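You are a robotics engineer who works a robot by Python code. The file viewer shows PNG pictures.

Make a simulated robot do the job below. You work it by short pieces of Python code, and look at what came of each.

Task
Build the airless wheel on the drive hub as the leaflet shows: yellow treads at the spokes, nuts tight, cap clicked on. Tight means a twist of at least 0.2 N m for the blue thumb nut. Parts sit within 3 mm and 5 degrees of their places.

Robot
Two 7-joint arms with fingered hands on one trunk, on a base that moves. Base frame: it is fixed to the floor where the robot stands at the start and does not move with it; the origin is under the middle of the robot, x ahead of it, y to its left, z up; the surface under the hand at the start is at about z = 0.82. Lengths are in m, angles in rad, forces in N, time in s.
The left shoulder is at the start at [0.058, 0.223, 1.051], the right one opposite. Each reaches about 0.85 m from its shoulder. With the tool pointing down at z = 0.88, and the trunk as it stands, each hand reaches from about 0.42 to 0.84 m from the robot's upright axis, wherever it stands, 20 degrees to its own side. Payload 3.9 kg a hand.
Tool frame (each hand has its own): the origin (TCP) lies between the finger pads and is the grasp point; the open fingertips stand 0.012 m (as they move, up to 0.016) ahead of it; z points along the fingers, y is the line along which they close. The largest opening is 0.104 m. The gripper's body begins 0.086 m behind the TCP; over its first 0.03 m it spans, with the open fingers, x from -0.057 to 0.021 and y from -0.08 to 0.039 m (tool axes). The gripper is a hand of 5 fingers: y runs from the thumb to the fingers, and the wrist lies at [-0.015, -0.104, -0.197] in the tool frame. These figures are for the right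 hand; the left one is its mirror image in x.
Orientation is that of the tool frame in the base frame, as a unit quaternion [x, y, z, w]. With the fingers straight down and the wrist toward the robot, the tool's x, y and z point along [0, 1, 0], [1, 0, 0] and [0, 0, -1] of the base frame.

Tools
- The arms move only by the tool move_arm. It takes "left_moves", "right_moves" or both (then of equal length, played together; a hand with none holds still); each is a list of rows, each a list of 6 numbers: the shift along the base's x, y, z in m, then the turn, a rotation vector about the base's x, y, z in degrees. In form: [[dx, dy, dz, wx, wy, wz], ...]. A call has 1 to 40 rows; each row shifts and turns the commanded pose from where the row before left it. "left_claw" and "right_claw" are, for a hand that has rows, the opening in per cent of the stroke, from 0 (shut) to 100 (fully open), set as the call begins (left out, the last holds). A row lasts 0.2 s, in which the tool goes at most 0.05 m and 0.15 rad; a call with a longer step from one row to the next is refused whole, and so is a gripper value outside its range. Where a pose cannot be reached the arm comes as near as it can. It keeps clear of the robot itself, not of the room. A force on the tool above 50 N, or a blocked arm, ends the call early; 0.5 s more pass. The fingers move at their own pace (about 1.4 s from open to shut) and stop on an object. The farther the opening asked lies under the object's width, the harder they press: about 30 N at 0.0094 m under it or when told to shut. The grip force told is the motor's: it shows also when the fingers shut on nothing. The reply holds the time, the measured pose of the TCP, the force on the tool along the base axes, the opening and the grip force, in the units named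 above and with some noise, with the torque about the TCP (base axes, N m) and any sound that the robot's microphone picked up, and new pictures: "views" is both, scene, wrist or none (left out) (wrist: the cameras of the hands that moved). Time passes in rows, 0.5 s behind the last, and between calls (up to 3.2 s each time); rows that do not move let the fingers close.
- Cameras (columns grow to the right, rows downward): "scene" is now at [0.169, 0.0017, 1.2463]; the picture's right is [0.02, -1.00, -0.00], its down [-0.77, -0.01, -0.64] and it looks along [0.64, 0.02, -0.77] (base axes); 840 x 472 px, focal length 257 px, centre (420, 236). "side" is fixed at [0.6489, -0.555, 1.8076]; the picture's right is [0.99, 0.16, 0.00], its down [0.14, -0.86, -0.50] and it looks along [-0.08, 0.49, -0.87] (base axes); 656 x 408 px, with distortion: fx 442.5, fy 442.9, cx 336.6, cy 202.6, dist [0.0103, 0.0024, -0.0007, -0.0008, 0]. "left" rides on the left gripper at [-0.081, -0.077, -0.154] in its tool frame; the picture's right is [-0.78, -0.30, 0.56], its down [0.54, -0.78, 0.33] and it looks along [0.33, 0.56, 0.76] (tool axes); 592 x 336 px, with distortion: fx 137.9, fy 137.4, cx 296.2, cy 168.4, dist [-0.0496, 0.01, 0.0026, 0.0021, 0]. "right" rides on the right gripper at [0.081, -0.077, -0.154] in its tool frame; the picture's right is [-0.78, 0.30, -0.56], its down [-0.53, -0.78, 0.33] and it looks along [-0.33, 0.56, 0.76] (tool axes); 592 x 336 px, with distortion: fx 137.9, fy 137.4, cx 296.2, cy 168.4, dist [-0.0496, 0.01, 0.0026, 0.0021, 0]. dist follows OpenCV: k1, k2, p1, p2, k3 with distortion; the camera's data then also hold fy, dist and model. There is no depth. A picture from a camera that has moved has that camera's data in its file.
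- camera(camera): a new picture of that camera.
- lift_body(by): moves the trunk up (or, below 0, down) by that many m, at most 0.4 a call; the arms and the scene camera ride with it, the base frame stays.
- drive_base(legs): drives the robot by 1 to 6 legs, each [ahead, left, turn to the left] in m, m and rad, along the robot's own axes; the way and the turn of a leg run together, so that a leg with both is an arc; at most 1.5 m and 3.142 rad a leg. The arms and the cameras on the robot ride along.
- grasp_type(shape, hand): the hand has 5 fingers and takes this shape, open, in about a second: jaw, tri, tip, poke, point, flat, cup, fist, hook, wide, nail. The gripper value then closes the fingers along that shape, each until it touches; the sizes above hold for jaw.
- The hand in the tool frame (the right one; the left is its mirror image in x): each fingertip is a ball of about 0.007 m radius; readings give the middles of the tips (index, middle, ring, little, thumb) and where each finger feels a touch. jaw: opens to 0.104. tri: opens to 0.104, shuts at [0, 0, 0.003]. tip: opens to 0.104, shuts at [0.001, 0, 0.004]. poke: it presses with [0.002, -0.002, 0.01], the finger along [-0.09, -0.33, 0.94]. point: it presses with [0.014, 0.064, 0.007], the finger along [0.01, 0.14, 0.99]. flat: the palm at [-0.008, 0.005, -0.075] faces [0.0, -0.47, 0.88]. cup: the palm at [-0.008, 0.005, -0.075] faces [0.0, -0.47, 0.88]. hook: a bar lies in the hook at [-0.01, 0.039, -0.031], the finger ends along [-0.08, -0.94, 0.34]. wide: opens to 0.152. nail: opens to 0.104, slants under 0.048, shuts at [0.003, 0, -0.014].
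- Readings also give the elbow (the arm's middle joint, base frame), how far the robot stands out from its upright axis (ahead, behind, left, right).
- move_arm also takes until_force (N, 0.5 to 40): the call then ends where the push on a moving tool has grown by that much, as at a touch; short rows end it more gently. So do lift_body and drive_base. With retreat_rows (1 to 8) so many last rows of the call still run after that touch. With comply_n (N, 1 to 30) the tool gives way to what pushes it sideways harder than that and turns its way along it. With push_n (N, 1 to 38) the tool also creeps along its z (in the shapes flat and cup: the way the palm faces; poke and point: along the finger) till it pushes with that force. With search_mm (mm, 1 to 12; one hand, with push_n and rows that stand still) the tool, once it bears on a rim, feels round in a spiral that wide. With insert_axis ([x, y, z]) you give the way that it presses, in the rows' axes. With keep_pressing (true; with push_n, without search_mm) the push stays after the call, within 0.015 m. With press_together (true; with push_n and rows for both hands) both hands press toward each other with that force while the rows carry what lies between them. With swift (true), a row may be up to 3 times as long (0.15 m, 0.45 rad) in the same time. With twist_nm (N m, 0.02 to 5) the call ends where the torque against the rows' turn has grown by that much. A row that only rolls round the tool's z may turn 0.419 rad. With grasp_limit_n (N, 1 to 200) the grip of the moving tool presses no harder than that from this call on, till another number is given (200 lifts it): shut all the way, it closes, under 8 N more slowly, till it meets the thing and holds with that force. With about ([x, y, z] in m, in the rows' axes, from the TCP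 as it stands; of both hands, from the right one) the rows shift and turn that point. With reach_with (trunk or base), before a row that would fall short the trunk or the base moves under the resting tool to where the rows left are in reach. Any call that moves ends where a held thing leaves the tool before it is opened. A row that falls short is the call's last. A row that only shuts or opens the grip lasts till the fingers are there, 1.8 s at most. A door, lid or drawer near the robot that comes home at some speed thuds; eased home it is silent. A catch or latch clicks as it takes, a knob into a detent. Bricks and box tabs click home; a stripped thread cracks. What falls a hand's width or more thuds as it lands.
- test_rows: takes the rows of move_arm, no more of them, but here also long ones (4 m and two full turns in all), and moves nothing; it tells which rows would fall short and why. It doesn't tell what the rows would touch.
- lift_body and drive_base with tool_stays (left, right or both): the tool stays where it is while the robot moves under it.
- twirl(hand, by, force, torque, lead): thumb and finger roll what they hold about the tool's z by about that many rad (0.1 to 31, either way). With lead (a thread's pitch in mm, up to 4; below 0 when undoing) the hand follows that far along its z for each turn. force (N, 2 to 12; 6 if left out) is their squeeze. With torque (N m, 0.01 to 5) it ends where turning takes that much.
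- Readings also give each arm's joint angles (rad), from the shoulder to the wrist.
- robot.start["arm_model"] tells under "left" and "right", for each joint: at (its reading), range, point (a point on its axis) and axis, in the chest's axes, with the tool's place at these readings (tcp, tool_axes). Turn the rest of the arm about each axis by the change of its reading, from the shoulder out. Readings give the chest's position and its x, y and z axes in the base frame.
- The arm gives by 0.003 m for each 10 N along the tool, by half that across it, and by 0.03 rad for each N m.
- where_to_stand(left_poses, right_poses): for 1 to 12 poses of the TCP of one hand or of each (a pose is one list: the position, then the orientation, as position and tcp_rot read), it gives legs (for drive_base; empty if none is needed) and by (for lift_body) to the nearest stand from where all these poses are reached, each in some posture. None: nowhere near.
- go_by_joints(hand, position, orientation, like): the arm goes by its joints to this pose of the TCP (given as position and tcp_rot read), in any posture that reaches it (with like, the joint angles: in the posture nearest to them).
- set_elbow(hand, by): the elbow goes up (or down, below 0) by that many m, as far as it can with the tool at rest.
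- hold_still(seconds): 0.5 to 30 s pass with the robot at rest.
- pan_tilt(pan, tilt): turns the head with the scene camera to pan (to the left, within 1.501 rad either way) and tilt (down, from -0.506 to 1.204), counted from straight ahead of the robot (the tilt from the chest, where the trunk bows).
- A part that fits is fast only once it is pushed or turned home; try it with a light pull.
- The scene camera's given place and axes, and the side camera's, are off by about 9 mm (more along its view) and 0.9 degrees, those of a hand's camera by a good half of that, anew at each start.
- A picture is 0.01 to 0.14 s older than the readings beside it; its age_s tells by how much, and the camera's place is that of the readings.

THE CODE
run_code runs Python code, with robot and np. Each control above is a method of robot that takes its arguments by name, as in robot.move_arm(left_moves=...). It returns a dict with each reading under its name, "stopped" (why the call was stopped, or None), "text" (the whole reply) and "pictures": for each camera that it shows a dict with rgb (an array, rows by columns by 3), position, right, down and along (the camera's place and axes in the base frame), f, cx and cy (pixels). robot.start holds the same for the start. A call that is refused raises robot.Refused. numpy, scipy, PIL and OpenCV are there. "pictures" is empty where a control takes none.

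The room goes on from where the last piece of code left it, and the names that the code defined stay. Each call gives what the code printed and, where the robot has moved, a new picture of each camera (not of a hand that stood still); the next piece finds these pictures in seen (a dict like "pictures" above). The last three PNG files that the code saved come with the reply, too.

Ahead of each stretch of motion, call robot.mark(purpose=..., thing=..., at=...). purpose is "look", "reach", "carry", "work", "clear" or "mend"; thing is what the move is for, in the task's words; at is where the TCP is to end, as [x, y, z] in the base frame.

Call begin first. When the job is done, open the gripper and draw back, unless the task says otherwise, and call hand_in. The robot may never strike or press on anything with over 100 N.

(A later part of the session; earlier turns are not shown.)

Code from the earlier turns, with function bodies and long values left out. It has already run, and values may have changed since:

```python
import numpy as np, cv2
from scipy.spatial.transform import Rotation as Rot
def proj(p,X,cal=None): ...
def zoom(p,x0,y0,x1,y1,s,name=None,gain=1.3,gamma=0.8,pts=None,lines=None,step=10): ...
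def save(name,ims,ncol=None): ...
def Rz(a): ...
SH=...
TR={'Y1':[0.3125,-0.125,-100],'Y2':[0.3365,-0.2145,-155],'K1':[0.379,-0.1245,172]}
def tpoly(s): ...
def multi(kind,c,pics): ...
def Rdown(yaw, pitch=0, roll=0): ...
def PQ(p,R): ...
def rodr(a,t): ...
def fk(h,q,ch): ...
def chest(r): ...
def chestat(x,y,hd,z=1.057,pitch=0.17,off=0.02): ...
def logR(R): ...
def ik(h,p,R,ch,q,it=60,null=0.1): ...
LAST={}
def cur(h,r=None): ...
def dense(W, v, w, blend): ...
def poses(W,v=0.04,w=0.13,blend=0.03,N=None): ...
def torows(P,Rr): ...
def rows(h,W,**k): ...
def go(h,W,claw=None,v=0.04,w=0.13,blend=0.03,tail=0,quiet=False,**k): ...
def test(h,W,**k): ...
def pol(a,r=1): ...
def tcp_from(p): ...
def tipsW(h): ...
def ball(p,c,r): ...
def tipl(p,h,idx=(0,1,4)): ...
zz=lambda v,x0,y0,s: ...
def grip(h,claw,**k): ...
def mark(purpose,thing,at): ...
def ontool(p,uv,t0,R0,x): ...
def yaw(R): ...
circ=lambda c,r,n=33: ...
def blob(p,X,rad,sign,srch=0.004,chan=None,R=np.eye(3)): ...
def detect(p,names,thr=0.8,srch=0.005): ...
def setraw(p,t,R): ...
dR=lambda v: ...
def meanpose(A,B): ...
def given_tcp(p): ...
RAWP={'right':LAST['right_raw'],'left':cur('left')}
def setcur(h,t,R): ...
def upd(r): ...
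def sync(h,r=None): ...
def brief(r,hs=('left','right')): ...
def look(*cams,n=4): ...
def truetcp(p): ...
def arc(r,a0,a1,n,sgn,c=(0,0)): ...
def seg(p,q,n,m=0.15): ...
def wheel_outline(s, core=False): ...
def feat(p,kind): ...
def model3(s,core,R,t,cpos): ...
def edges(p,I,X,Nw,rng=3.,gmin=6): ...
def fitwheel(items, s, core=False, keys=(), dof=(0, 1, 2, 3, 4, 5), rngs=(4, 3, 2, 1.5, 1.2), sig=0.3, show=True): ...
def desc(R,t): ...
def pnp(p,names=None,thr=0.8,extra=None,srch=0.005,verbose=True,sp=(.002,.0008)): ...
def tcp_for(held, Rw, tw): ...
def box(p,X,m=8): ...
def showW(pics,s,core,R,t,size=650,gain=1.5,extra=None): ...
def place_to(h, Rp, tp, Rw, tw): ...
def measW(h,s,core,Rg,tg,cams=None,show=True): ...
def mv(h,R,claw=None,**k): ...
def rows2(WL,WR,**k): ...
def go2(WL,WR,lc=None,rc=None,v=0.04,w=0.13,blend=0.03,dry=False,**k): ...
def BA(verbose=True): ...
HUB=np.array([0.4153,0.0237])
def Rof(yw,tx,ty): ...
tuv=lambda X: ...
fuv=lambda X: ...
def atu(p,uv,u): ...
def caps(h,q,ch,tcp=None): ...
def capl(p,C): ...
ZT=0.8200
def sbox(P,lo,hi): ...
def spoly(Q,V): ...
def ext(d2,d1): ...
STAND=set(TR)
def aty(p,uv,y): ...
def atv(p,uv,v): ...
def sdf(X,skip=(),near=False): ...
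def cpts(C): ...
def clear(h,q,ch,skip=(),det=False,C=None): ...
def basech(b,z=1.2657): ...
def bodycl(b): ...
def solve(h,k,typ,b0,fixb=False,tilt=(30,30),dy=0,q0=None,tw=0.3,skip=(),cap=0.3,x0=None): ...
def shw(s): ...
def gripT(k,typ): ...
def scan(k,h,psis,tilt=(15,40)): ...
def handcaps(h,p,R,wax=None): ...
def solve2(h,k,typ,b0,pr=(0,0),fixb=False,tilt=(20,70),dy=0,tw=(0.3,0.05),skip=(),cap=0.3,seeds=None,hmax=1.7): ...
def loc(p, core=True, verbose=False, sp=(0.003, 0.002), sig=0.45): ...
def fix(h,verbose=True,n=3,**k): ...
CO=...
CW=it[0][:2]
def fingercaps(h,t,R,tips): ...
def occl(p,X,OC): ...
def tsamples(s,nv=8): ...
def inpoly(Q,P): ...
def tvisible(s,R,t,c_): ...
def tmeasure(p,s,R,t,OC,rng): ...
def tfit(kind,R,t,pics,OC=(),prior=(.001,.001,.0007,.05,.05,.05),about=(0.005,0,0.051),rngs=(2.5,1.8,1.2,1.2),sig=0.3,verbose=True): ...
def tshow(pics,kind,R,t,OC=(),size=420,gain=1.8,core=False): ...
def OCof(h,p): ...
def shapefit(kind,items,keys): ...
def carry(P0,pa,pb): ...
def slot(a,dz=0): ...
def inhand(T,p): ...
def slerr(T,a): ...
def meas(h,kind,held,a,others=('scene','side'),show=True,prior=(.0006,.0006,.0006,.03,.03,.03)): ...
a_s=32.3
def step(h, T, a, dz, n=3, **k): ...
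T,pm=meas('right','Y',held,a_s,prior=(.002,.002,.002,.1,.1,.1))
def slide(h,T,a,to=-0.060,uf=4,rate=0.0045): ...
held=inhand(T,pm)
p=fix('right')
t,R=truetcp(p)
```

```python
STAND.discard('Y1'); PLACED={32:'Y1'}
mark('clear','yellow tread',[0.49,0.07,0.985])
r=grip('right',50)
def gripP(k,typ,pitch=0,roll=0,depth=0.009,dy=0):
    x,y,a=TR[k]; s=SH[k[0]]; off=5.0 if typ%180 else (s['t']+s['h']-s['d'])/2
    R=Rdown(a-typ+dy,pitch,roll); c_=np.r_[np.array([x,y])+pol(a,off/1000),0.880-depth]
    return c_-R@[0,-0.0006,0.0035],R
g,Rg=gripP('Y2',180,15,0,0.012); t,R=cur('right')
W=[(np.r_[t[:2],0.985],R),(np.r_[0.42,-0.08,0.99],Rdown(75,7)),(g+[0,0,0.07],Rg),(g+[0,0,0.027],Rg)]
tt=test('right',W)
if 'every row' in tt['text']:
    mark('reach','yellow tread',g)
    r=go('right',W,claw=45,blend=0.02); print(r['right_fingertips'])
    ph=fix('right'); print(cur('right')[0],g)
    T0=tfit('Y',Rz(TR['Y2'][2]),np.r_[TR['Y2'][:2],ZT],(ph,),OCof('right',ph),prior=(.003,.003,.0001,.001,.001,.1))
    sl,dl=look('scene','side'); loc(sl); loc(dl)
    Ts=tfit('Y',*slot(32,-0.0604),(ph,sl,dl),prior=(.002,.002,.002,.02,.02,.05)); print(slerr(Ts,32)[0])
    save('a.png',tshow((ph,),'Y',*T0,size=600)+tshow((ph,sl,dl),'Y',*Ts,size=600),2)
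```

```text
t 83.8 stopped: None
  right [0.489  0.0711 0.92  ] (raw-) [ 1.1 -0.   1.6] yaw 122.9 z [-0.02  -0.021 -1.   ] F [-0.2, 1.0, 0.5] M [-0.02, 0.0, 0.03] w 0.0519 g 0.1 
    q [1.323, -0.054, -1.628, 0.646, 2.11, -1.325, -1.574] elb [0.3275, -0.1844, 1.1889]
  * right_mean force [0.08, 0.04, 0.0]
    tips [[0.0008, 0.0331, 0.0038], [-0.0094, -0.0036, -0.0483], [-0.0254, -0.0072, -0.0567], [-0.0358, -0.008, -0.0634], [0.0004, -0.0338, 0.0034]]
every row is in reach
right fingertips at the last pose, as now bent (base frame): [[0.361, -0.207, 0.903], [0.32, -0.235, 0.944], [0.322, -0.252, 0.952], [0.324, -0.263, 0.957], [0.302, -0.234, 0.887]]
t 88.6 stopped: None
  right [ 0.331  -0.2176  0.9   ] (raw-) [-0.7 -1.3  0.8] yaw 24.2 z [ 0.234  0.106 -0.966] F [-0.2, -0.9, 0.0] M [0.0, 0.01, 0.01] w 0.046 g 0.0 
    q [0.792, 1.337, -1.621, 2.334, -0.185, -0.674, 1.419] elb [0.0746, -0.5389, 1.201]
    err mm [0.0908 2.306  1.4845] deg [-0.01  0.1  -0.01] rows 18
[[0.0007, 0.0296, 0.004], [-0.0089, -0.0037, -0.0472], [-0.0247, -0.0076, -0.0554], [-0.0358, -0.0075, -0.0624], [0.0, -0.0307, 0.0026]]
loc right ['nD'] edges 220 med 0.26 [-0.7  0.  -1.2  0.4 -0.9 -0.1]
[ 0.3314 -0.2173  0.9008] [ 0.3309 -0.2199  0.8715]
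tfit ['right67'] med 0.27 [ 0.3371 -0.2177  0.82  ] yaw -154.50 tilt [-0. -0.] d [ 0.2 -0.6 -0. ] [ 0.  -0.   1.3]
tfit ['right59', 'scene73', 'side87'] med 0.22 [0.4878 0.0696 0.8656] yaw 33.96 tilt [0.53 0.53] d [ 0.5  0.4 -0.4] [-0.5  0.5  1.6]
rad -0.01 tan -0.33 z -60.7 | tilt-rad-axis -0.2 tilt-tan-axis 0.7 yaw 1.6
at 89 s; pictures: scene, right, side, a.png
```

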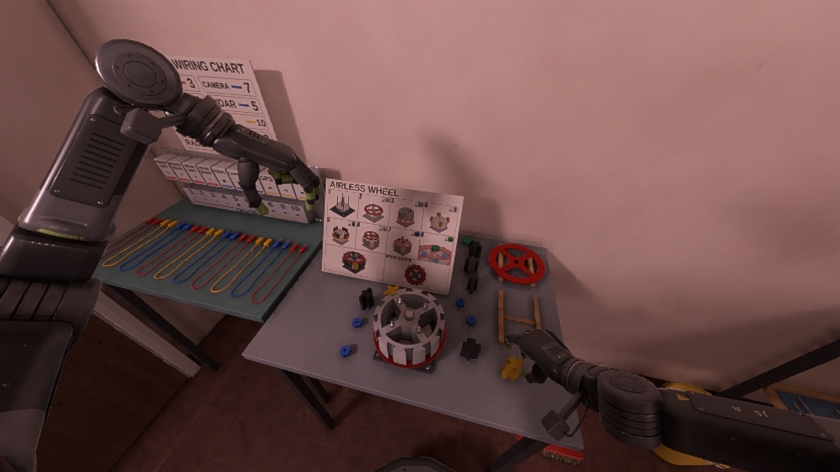

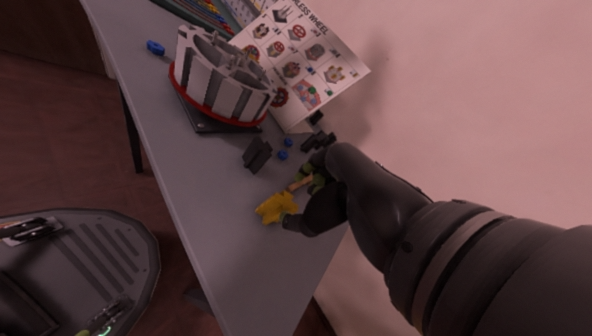

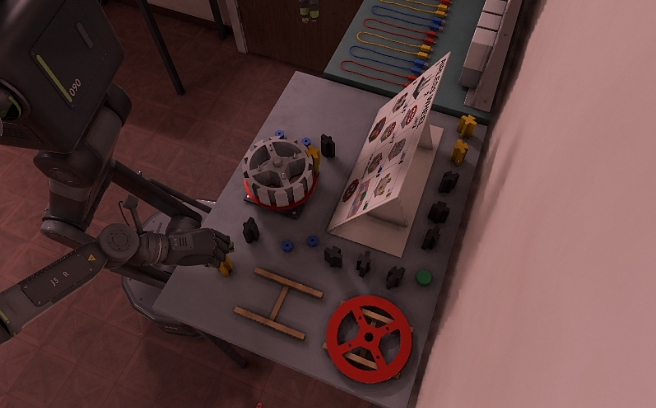

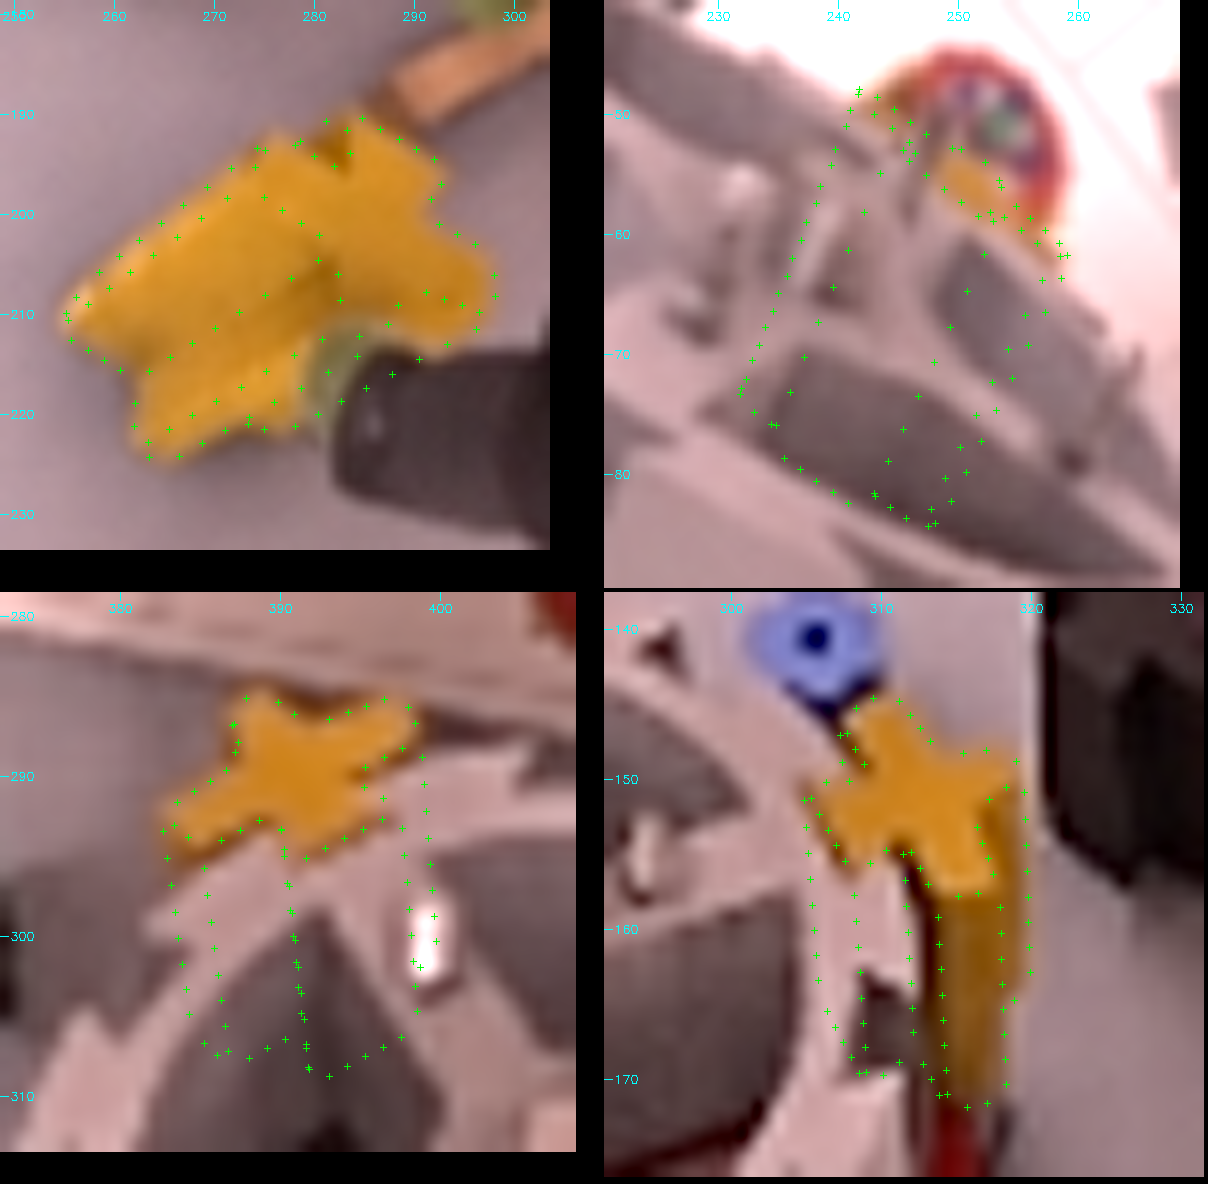

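```python
def settr(k,T): TR[k]=[T[1][0],T[1][1],np.degrees(np.arctan2(T[0][1,0],T[0][0,0]))]
def Tof(k): return Rz(TR[k][2]),np.r_[TR[k][:2],ZT]
def tipsT(h,T):
    W_=tipsW(h); return ((W_[[0,4]]-T[1])@T[0]*1000).round(1).tolist()
TABLEP=(.003,.003,.0001,.001,.001,.1)
settr('Y2',T0); g,Rg=gripP('Y2',180,15,0,0.012)
r=go('right',[(g+[0,0,0.016],Rg),(g,Rg)],v=0.011,blend=0.004,until_force=3)
p0=fix('right'); T0=tfit('Y',*Tof('Y2'),(p0,),OCof('right',p0),prior=TABLEP); tp_=tipsT('right',T0); print('tips in tread frame',tp_)
if not r['stopped'] and abs(tp_[1][1])<1.6:
    r=grip('right',0,grasp_limit_n=8)
    pg=fix('right'); Tg=tfit('Y',*T0,(pg,),OCof('right',pg),prior=(.001,.001,.001,.15,.15,.15),rngs=(4,3,2,1.2,1.2)); print(tipsT('right',Tg))
    save('a.png',tshow((p0,),'Y',*T0,size=600)+tshow((pg,),'Y',*Tg,size=600),2)
```

```text
t 90.3 stopped: None
  right [ 0.3317 -0.2211  0.8711] (raw-) [-0.2 -1.8  0.1] yaw 25.4 z [ 0.231  0.111 -0.967] F [1.4, -0.3, -0.1] M [0.0, 0.02, 0.01] w 0.046 g 0.0 
    q [0.77, 1.3, -1.663, 2.243, -0.302, -0.614, 1.499] elb [0.0836, -0.5327, 1.1933]
    err mm [ 0.6165 -0.5955 -0.4049] deg [ 0.01  0.18 -0.05] rows 5
loc right ['sNR', 'nD'] edges 200 med 0.28 [-1.7 -0.8 -1.7  0.6 -0.2  0.4]
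tfit ['right72'] med 0.25 [ 0.3378 -0.2178  0.82  ] yaw -154.54 tilt [-0.  0.] d [ 0.7 -0.1 -0. ] [-0. -0. -0.]
tips in tread frame [[-22.9, 0.3, 54.8], [35.7, 1.0, 40.9]]
t 91.8 stopped: None
  right [ 0.3316 -0.2212  0.8715] (raw-) [-0.2 -1.7  0. ] yaw 25.5 z [ 0.229  0.11  -0.967] F [0.3, 0.2, 0.7] M [0.0, 0.02, 0.02] w 0.0291 g 7.9 
    q [0.77, 1.302, -1.663, 2.243, -0.3, -0.616, 1.497] elb [0.0834, -0.5336, 1.1941]
  * right_mean force [-0.22, 0.13, 0.34]
  * right_touch [[0.0004, 0.0173, 0.0031], None, None, None, [0.0009, -0.0188, 0.0044]]
    tips [[-0.0003, 0.0207, 0.0044], [-0.0092, -0.0035, -0.052], [-0.0251, -0.007, -0.0599], [-0.0363, -0.0065, -0.0663], [0.0004, -0.0245, 0.0025]]
loc right ['nD'] edges 195 med 0.27 [-0.5 -0.1 -0.6  0.5 -0.   0.4]
tfit ['right70'] med 0.19 [ 0.3398 -0.2174  0.8202] yaw -154.33 tilt [-2.42 -0.86] d [-0.1 -0.4 -0.1] [ 0.9 -2.4  0.2]
[[-14.7, 1.0, 51.7], [29.8, 0.1, 44.0]]
at 92 s; pictures: scene, right, side, a.png
```

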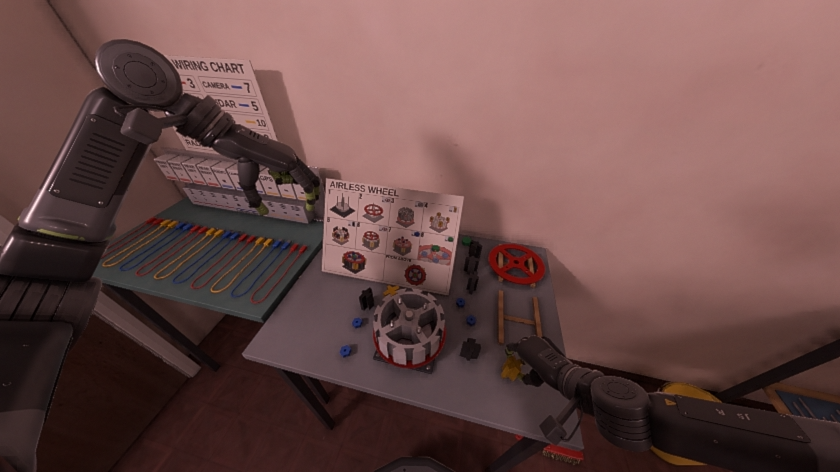

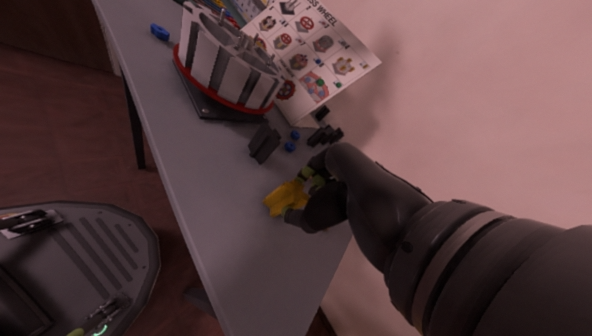

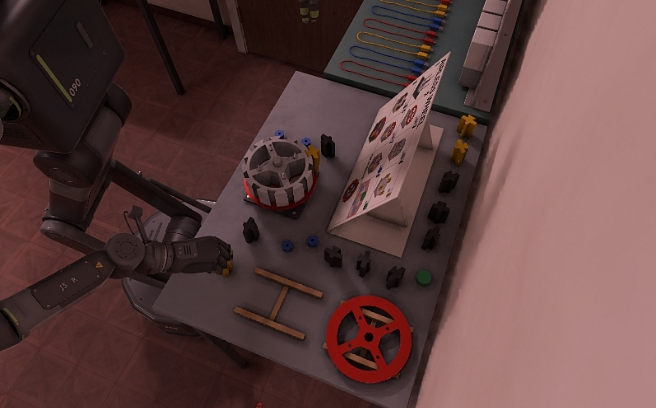

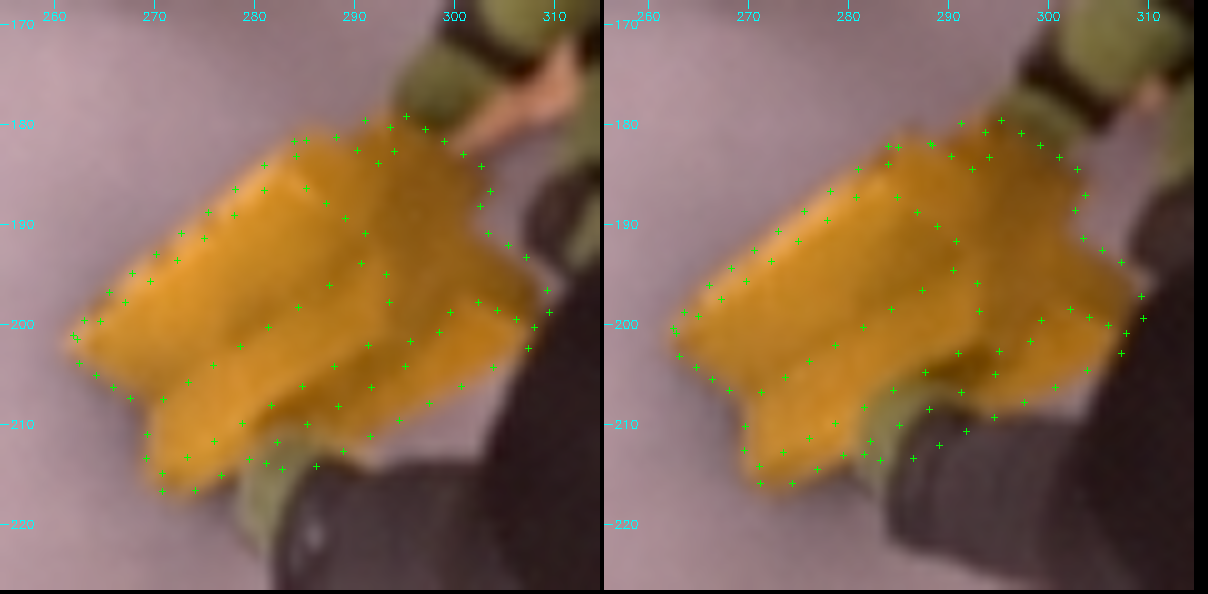

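```python
held=inhand(Tg,pg); a_s=302.3; STAND.discard('Y2')
A=tcp_for(held,*slot(a_s,0.03)); B=tcp_for(held,*slot(a_s,0.008)); t,R=cur('right')
W=[(t+[0,0,0.09],R),(np.r_[0.41,-0.14,1.005],Rz(55)@R),A,B]
tt=test('right',W+[tcp_for(held,*slot(a_s,-0.045))])
if 'every row' in tt['text']:
    mark('carry','yellow tread',tcp_for(held,*slot(a_s,-0.04))[0])
    r=go('right',W,blend=0.02); print(r['right_fingertips'])
    pm=fix('right'); t,R=cur('right'); T=tfit('Y',R@held[0],t+R@held[1],(pm,),OCof('right',pm),prior=(.001,.001,.001,.15,.15,.15),rngs=(5,4,3,2,1.2,1.2)); held=inhand(T,pm)
    T,pm=meas('right','Y',held,a_s,('scene','side','left'))
```

```text
every row is in reach
right fingertips at the last pose, as now bent (base frame): [[0.452, -0.038, 0.932], [0.479, -0.063, 0.982], [0.495, -0.059, 0.988], [0.505, -0.054, 0.994], [0.475, -0.075, 0.923]]
t 96.5 stopped: None
  right [ 0.4612 -0.0569  0.9841] (raw-) [0.7 0.6 1.1] yaw 122.3 z [-0.118  0.18  -0.976] F [0.3, 0.3, -1.2] M [-0.01, 0.03, 0.01] w 0.0297 g 8.6 
    q [1.381, 0.442, -1.606, 1.119, 2.344, -1.361, -1.625] elb [0.3057, -0.3451, 1.2123]
  * right_touch [[0.0002, 0.0158, 0.0034], None, None, None, [0.0001, -0.0199, 0.004]]
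    err mm [-3.8232 -2.9268 -1.9206] deg [0.34 0.1  0.22] rows 18
[[0.0002, 0.0202, 0.0043], [-0.0088, -0.0033, -0.0591], [-0.0245, -0.005, -0.0641], [-0.0366, -0.0048, -0.0695], [0.0004, -0.0245, 0.0025]]
loc right ['sFR', 'nC', 'nD'] edges 166 med 0.31 [-1.3  5.4 -2.2  1.2  0.7  2.2]
tfit ['right67'] med 0.19 [ 0.4591 -0.0481  0.9318] yaw -57.71 tilt [ 0.33 -1.78] d [ 0.3 -0.4 -0.4] [ 1.2  0.5 -0.1]
 kept  rad -1.72 tan -1.14 z 5.6 | tilt-rad-axis 0.6 tilt-tan-axis 1.7 yaw -0.0
 hand  rad -1.41 tan -1.34 z 5.5 | tilt-rad-axis 0.5 tilt-tan-axis 1.4 yaw 0.1
 all   rad 0.09 tan -2.13 z 6.1 | tilt-rad-axis 0.2 tilt-tan-axis 0.5 yaw 0.0
at 97 s; pictures: scene, right, side, a.png
```

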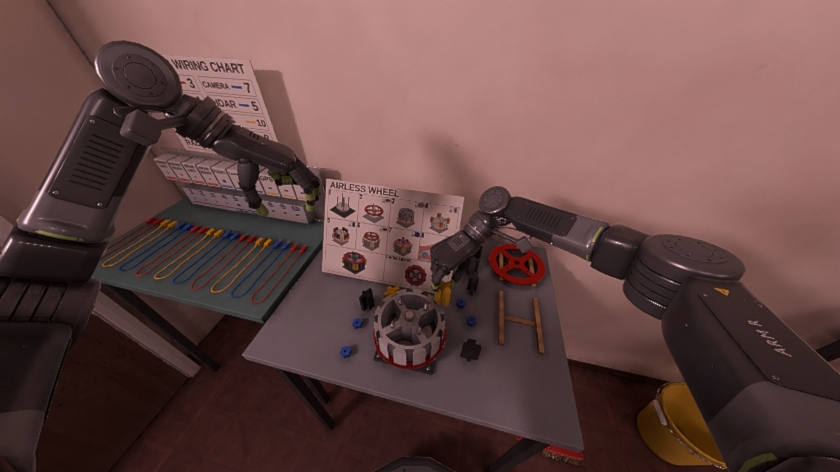

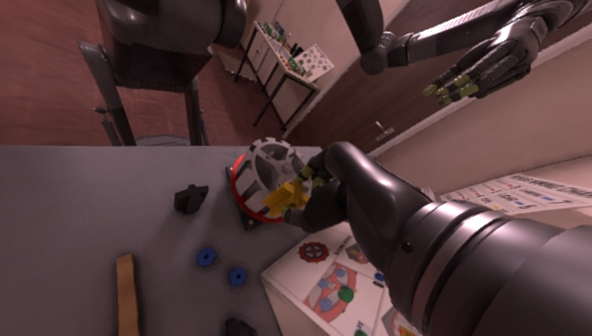

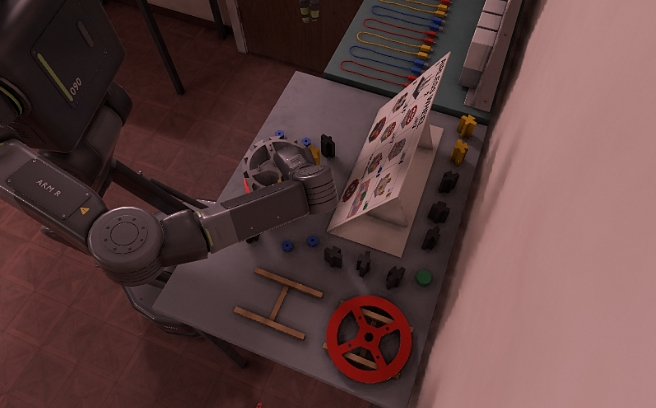

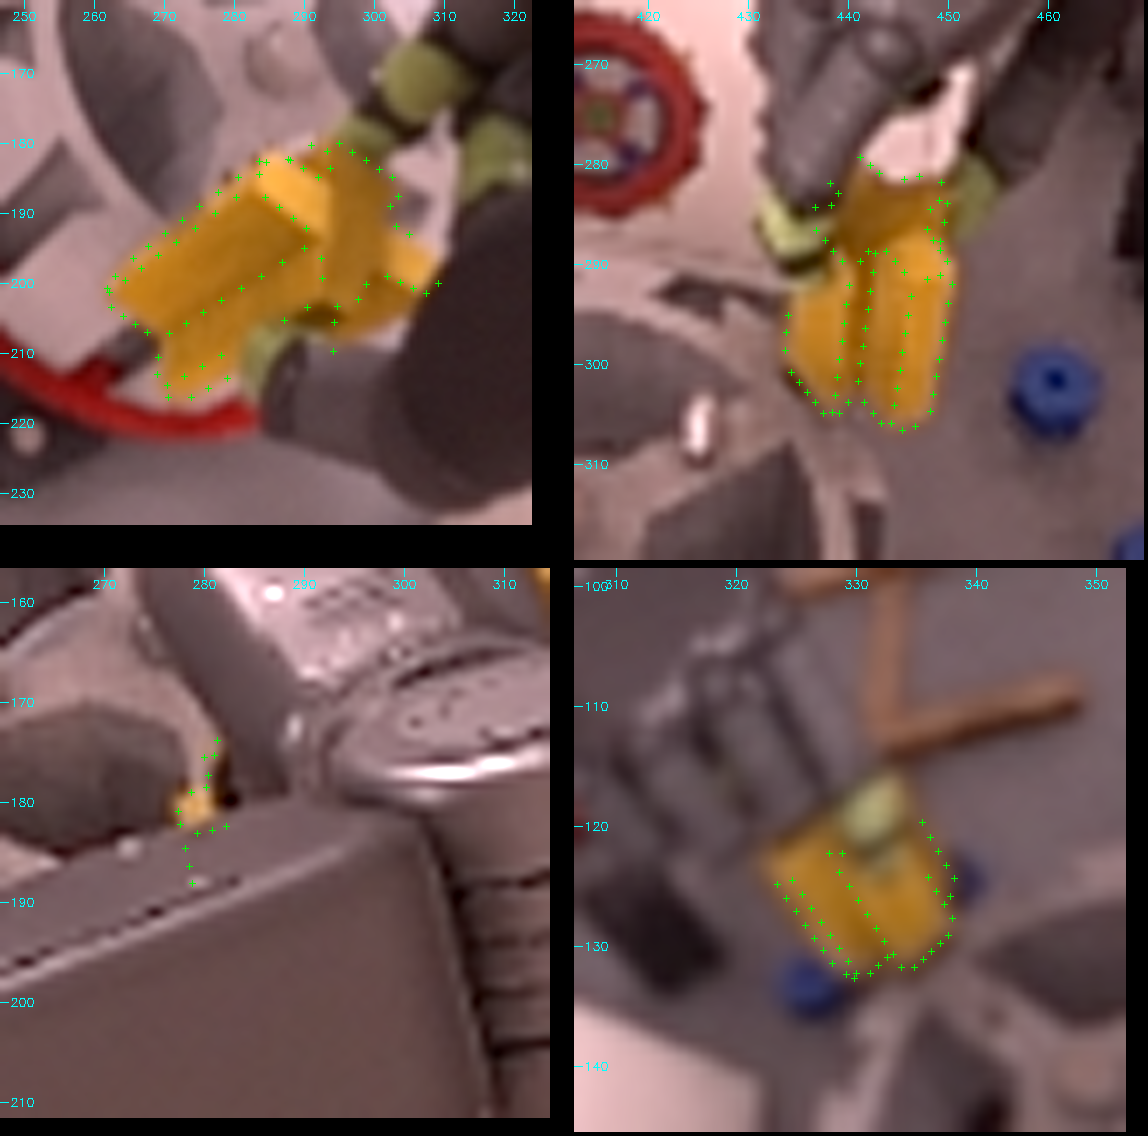

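```python
def armOC(h,p=None):
    C=caps(h,LAST[h+'_joint angles'],chest(LAST)); return [c_[1:] for c_ in C if c_[0] in('upper','elbow','fore','wrist')]
def treadOC(T):
    return [(T[1]+T[0]@[x,y,0.003],T[1]+T[0]@[x,y,0.058],r_) for x,y,r_ in((0.005,0.014,0.011),(0.005,-0.014,0.011),(-0.004,0,0.013),(0.014,0,0.011))]
def studOC(): return [(np.r_[HUB+pol(a,0.045),0.93],np.r_[HUB+pol(a,0.045),0.947],0.005) for a in (32.3,122.3,212.3,302.3)]+[(np.r_[HUB,0.93],np.r_[HUB,0.936],0.012)]
def coremask(p,OC):
    def f(X):
        keep=~occl(p,X,OC); d=X[:,:2]-CW[1][:2]; rr=np.linalg.norm(d,axis=1); an=np.degrees(np.arctan2(d[:,1],d[:,0]))
        for a in PLACED: keep&=~((rr>0.072)&(np.abs((an-a+180)%360-180)<16))
        return keep
    return f
def meas(h,kind,held,a,others=('scene','side'),show=True,prior=(.001,.001,.001,.04,.04,.04),rngs=(2.5,1.8,1.2,1.2)):
    p=look(h,n=4); t,R=p['tcp']; T=(R@held[0],t+R@held[1]); OC=fingercaps(h,t,R,p['tips'])+armOC(h)
    loc(p,coremask(p,OC+treadOC(T)+studOC()),True); t,R=truetcp(p); setcur(h,t,R); T=(R@held[0],t+R@held[1]); OC=fingercaps(h,t,R,p['tips'])+armOC(h)
    Q=[look(c_,n=4) for c_ in others]
    for q in Q: loc(q,coremask(q,OC+treadOC(T)+studOC()))
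    T1=tfit(kind,*T,(p,),OC,prior=prior,verbose=False,rngs=rngs); T2=tfit(kind,*T1,[p]+Q,OC,prior=prior,verbose=False)
    print(' kept ',slerr(T,a)[0]); print(' hand ',slerr(T1,a)[0]); print(' all  ',slerr(T2,a)[0])
    for q in Q:
        T3=tfit(kind,*T2,(q,),OC,prior=(.003,.003,.0001,.003,.003,.003),verbose=False); print('  ',q['cam'],slerr(T3,a)[0][:28],tmeasure(q,SH[kind],*T3,OC,1.2)[2].sum())
    T3=tfit(kind,*T2,(p,),OC,prior=(.003,.003,.0001,.003,.003,.003),verbose=False); print('  ',h,slerr(T3,a)[0][:28])
    if show: save('a.png',tshow([p]+Q,kind,*T2,OC,600,core=True),2)
    global LQ; LQ=Q
    return T2,p
T,pm=meas('right','Y',held,a_s,('scene','side','left'),show=False)
X=model3(CO,True,*CW,np.zeros(3))[0]
zoom(pm,215,125,325,235,10,'a.png',pts=proj(pm,X),gain=1.6)
```

```text
loc right ['sFR', 'nC', 'nD'] edges 131 med 0.28 [-1.4  3.8 -1.4  1.6  0.8  2.3]
 kept  rad -1.74 tan -1.12 z 5.5 | tilt-rad-axis 0.6 tilt-tan-axis 1.6 yaw -0.0
 hand  rad -1.54 tan -1.32 z 5.5 | tilt-rad-axis 0.5 tilt-tan-axis 1.5 yaw 0.1
 all   rad 0.44 tan -2.19 z 6.3 | tilt-rad-axis 0.3 tilt-tan-axis 0.4 yaw -0.0
   scene rad 0.79 tan -1.97 z 6.3 | t 71
   side rad 0.44 tan -2.19 z 6.3 | t 0
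   left rad 2.10 tan -2.55 z 6.3 | t 33
   right rad 0.27 tan -2.18 z 6.3 | t
at 97 s; pictures: a.png
```

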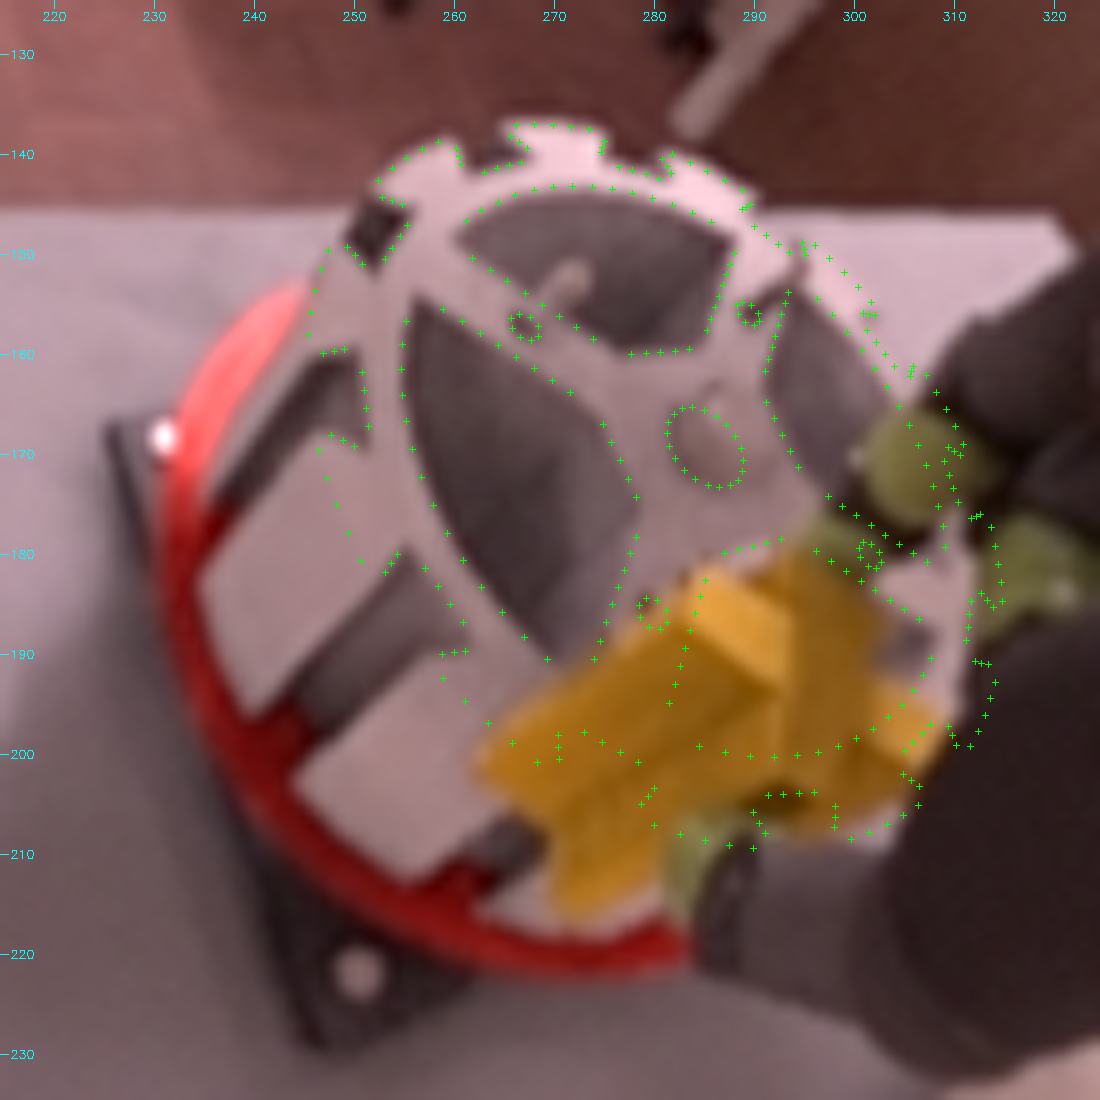

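```python
mark('work','yellow tread',tcp_for(held,*slot(a_s,-0.04))[0])
held=inhand(T,pm)
r=step('right',T,a_s,0.002)
T,pm=meas('right','Y',held,a_s,('scene',),prior=(.0007,.0007,.0007,.02,.02,.02))
```

```text
t 97.4 stopped: None
  right [ 0.4645 -0.0542  0.9779] (raw-) [1.8 0.7 0.3] yaw 122.3 z [-0.121  0.17  -0.978] F [0.8, 0.8, -0.2] M [0.01, 0.02, -0.03] w 0.0289 g 7.9 
    q [1.375, 0.422, -1.607, 1.091, 2.337, -1.367, -1.63] elb [0.3087, -0.3395, 1.2105]
  * right_touch [[-0.0004, 0.0173, 0.0033], None, None, None, [-0.0003, -0.0176, 0.0038]]
loc right ['sFR', 'nC', 'nD'] edges 140 med 0.23 [-1.3  4.1 -0.7  1.4  0.1  1.4]
 kept  rad 0.42 tan 0.88 z 0.9 | tilt-rad-axis -0.2 tilt-tan-axis 0.0 yaw 0.0
 hand  rad -0.02 tan 1.30 z 1.2 | tilt-rad-axis 0.2 tilt-tan-axis -0.1 yaw -0.5
 all   rad 0.73 tan 1.74 z 1.1 | tilt-rad-axis 0.5 tilt-tan-axis -0.9 yaw -1.0
   scene rad 0.92 tan 1.92 z 1.1 | ti 68
   right rad 0.67 tan 1.78 z 1.1 | ti
at 97 s; pictures: scene, right, side, a.png
```

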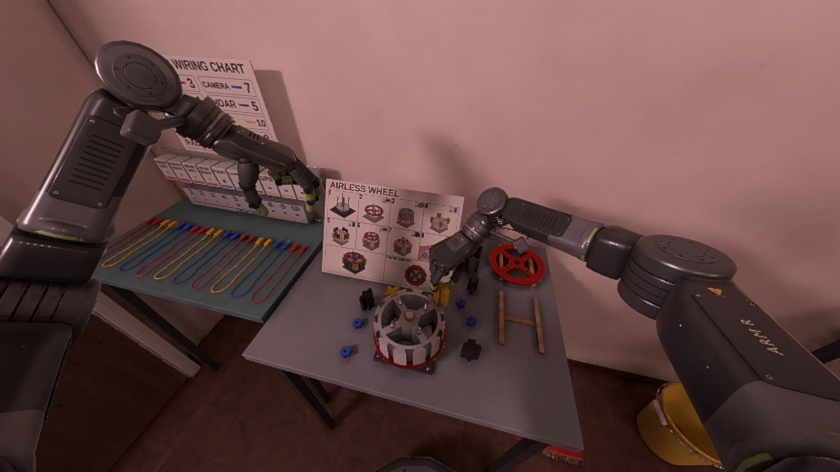

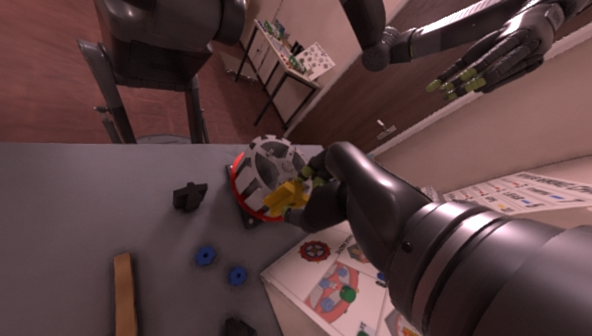

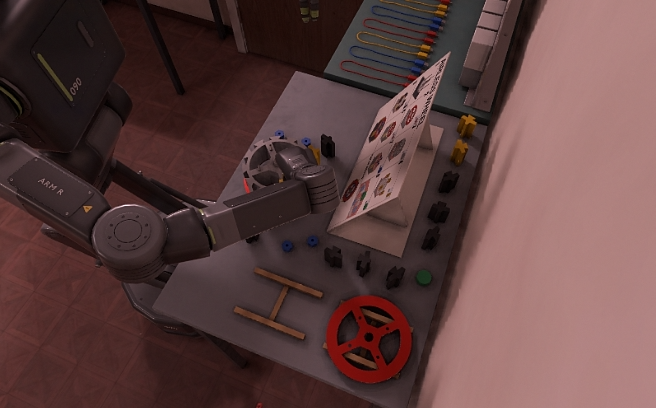

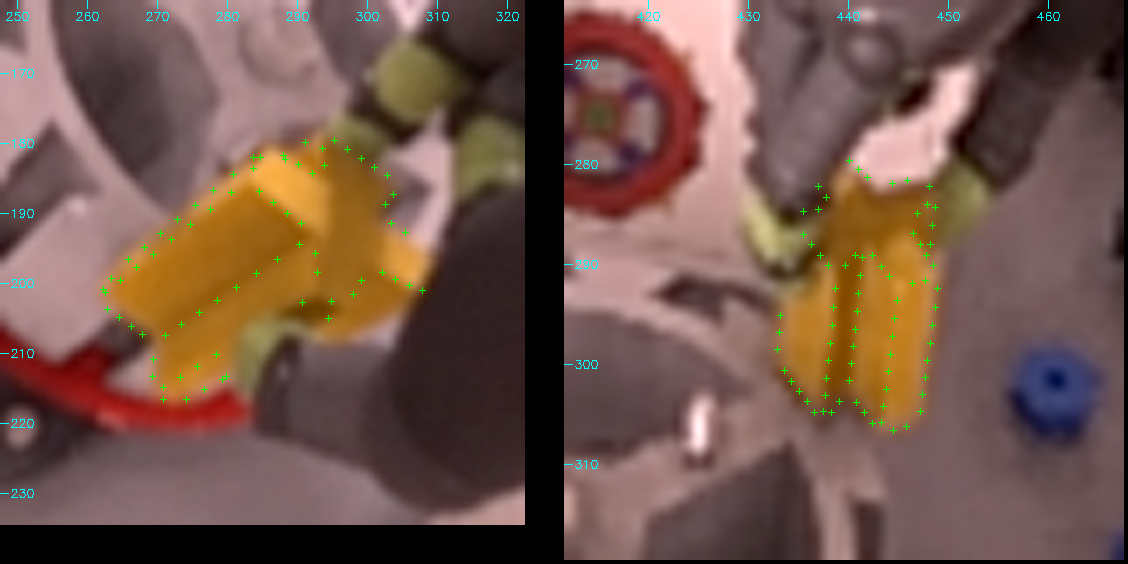

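```python
def nudge(h,T,a,dz,gain=1.0,n=3,rot=1.0,**k):
    t,R=cur(h); Rs,ts=slot(a,dz); c0=T[1]+T[0]@[-0.005,0,0]; c1=ts+Rs@[-0.005,0,0]
    D=Rot.from_rotvec(logR(Rs@T[0].T)*rot).as_matrix(); d=(c1-c0)*[gain,gain,1]
    dd=np.r_[c0+d+D@(t-c0)-t,np.degrees(logR(D))]
    return mv(h,[dd/n]*n,**k)
held=inhand(T,pm)
r=nudge('right',T,a_s,0.0008,0.85,n=2)
T,pm=meas('right','Y',held,a_s,('scene',),prior=(.0007,.0007,.0007,.02,.02,.02))
```

```text
t 98.1 stopped: None
  right [ 0.4626 -0.054   0.9777] (raw-) [ 1.7 -0.4  0.1] yaw 122.9 z [-0.138  0.182 -0.974] F [0.8, 0.3, -1.0] M [0.04, 0.01, -0.02] w 0.0289 g 8.0 
    q [1.367, 0.414, -1.602, 1.068, 2.349, -1.393, -1.648] elb [0.3131, -0.3353, 1.2051]
  * right_touch [[-0.0007, 0.0164, 0.0026], None, None, None, [-0.0004, -0.0177, 0.0035]]
loc right ['sFR', 'nC', 'nD'] edges 129 med 0.26 [-0.1  2.2 -1.6  2.   0.6  1.6]
 kept  rad -1.51 tan 0.17 z 1.0 | tilt-rad-axis 0.1 tilt-tan-axis 0.2 yaw -0.2
 hand  rad -2.30 tan 0.08 z 1.0 | tilt-rad-axis -0.1 tilt-tan-axis 0.9 yaw -0.7
 all   rad -1.99 tan -0.10 z 1.1 | tilt-rad-axis -0.2 tilt-tan-axis 0.8 yaw -0.8
   scene rad -1.72 tan 0.01 z 1.1 | t 72
   right rad -2.09 tan -0.03 z 1.1 |
at 98 s; pictures: scene, side, a.png
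```

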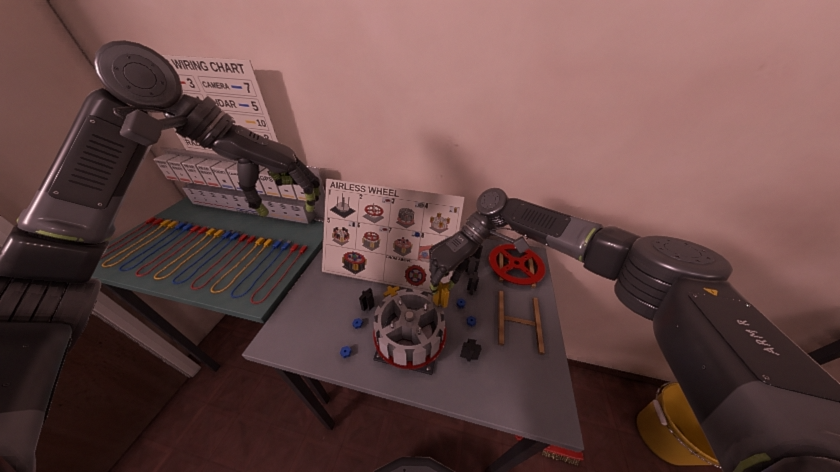

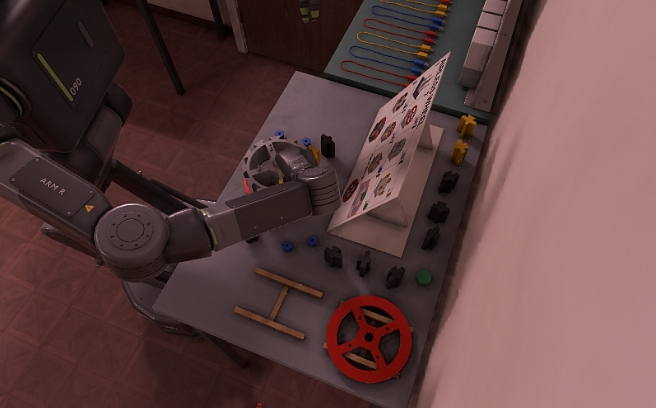

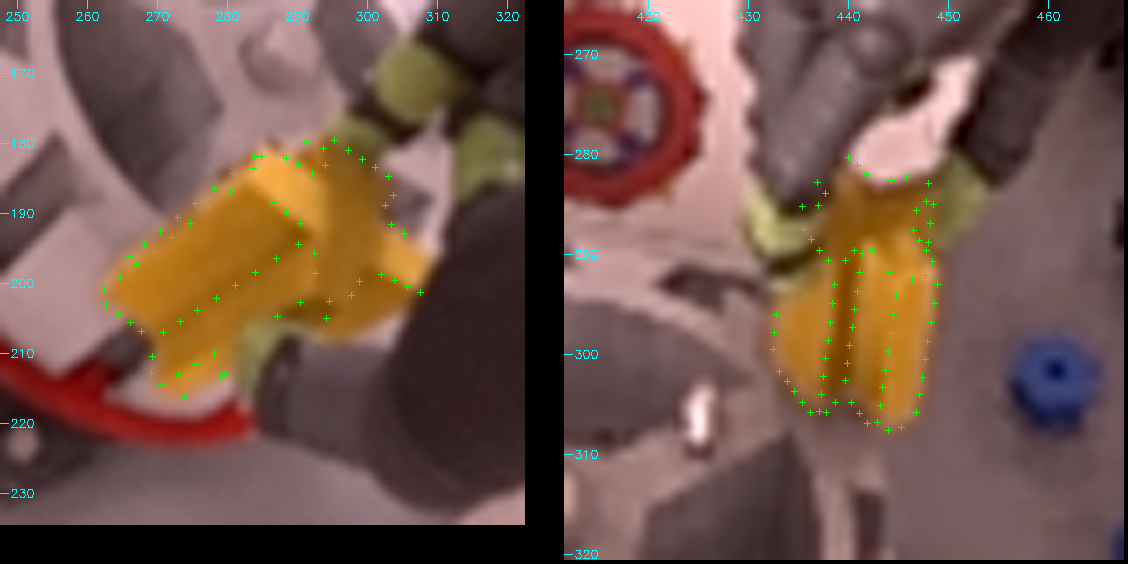

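```python
LOG=[]
def logit(h,p,cmd=None):
    LOG.append(dict(h=h,q=np.array(LAST[h+'_joint angles']),ch=chest(LAST),raw=RAWP[h],giv=given_tcp(p),true=truetcp(p),cmd=cmd))
    if len(LOG)>1 and cmd is not None:
        a_,b_=LOG[-2],LOG[-1]; print('cmd',(np.array(cmd[:3])*1000).round(1),*[(k,((b_[k][0]-a_[k][0])*1000).round(1).tolist()) for k in('raw','giv','true')],'dq',((b_['q']-a_['q'])*1000).round())
def mv(h,R,claw=None,**k):
    global CMD; CMD=np.sum(R,0)
    kw={h+'_moves':[list(map(float,a)) for a in R]}
    if claw is not None: kw[h+'_claw']=claw
    r=upd(robot.move_arm(**kw,**k)); brief(r,(h,)); return r
logit('right',pm); held=inhand(T,pm)
r=nudge('right',T,a_s,0.0006,0.9,n=2,rot=0)
T,pm=meas('right','Y',held,a_s,('scene',),prior=(.0007,.0007,.0007,.02,.02,.02),show=False); logit('right',pm,CMD)
```

```text
t 98.7 stopped: None
  right [ 0.4646 -0.0553  0.9783] (raw-) [ 1.2 -0.2  0.6] yaw 123.0 z [-0.138  0.181 -0.974] F [0.4, -0.1, -0.7] M [0.01, 0.02, 0.04] w 0.0296 g 8.1 
    q [1.367, 0.412, -1.6, 1.061, 2.349, -1.398, -1.651] elb [0.3131, -0.3353, 1.2051]
  * right_touch [[0.0002, 0.0177, 0.003], None, None, None, [0.0002, -0.0186, 0.0036]]
loc right ['sFR', 'nC', 'nD'] edges 142 med 0.24 [-0.6  5.  -2.1  0.7 -0.1  1.7]
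 kept  rad -0.18 tan 0.20 z 1.4 | tilt-rad-axis -0.0 tilt-tan-axis 0.8 yaw -0.8
 hand  rad -0.14 tan 0.83 z 1.4 | tilt-rad-axis 0.5 tilt-tan-axis 0.7 yaw -0.5
 all   rad 0.26 tan 0.72 z 1.3 | tilt-rad-axis 0.4 tilt-tan-axis 0.3 yaw -0.1
   scene rad -0.10 tan 0.16 z 1.3 | t 70
   right rad 0.20 tan 0.88 z 1.3 | ti
cmd [ 1.  -1.5 -0.5] ('raw', [1.5, -1.1, 1.1]) ('giv', [2.6, -1.4, -0.0]) ('true', [1.1, -1.5, 0.3]) dq [ 0. -2.  2. -7.  0. -5. -3.]
at 99 s; pictures: scene, side
```

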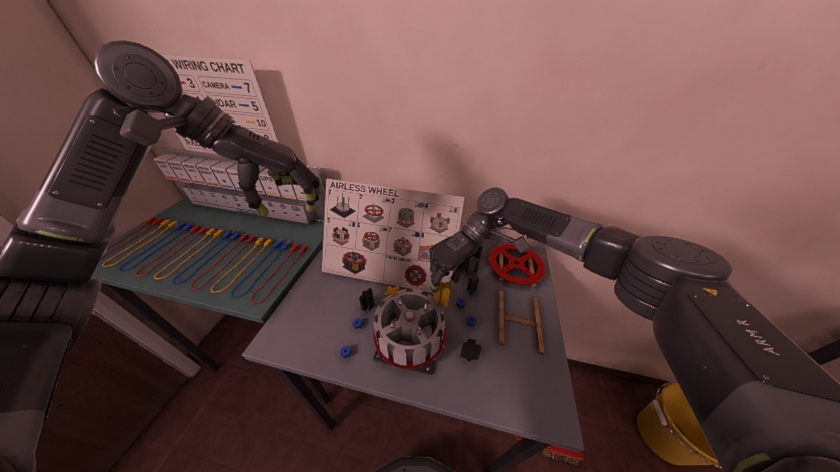

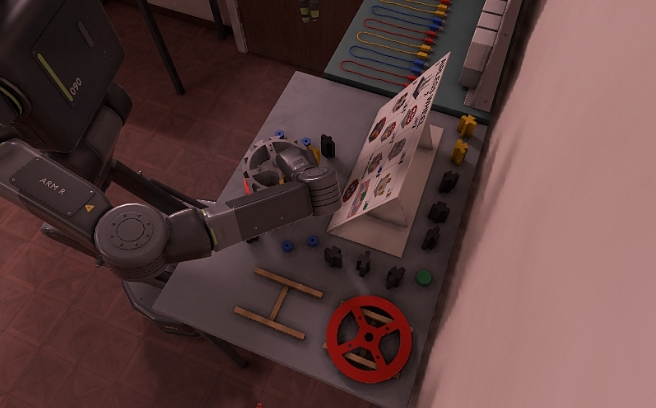

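```python
held=inhand(T,pm); Rs,ts=slot(a_s); d=Rs@[0.0,-0.0004,0]
r=mv('right',[[d[0],d[1],-0.0008,0,0,0]]+[[0,0,-0.001,0,0,0]]*6,until_force=2)
T,pm=meas('right','Y',held,a_s,('scene',),prior=(.001,.001,.001,.05,.05,.05)); logit('right',pm,CMD)
```

```text
t 100.4 stopped: None
  right [ 0.4635 -0.0555  0.9723] (raw-) [1.3 0.6 0.3] yaw 123.0 z [-0.138  0.181 -0.974] F [0.9, -0.8, -0.7] M [0.0, 0.02, -0.01] w 0.0302 g 7.7 
    q [1.356, 0.412, -1.599, 1.056, 2.344, -1.395, -1.66] elb [0.3129, -0.3383, 1.2039]
  * right_touch [[0.0004, 0.0174, 0.0035], None, None, None, [-0.0016, -0.0186, 0.0041]]
loc right ['sFR', 'nC', 'nD'] edges 128 med 0.24 [-0.7  3.2 -1.9  1.   0.3  1.6]
 kept  rad 0.26 tan -0.31 z -4.8 | tilt-rad-axis 0.3 tilt-tan-axis 0.2 yaw -0.0
 hand  rad 0.04 tan 0.54 z -4.7 | tilt-rad-axis 1.1 tilt-tan-axis 0.3 yaw 0.2
 all   rad 0.05 tan -0.20 z -4.6 | tilt-rad-axis 0.5 tilt-tan-axis 0.4 yaw 1.2
   scene rad 0.13 tan -0.30 z -4.6 |  72
   right rad -0.01 tan -0.09 z -4.6 |
cmd [-0.3 -0.2 -6.8] ('raw', [-1.0, 0.6, -6.3]) ('giv', [-1.3, -1.0, -5.7]) ('true', [-0.8, -0.4, -6.1]) dq [-11.   0.   1.  -5.  -5.   3.  -9.]
at 100 s; pictures: scene, right, side, a.png
```

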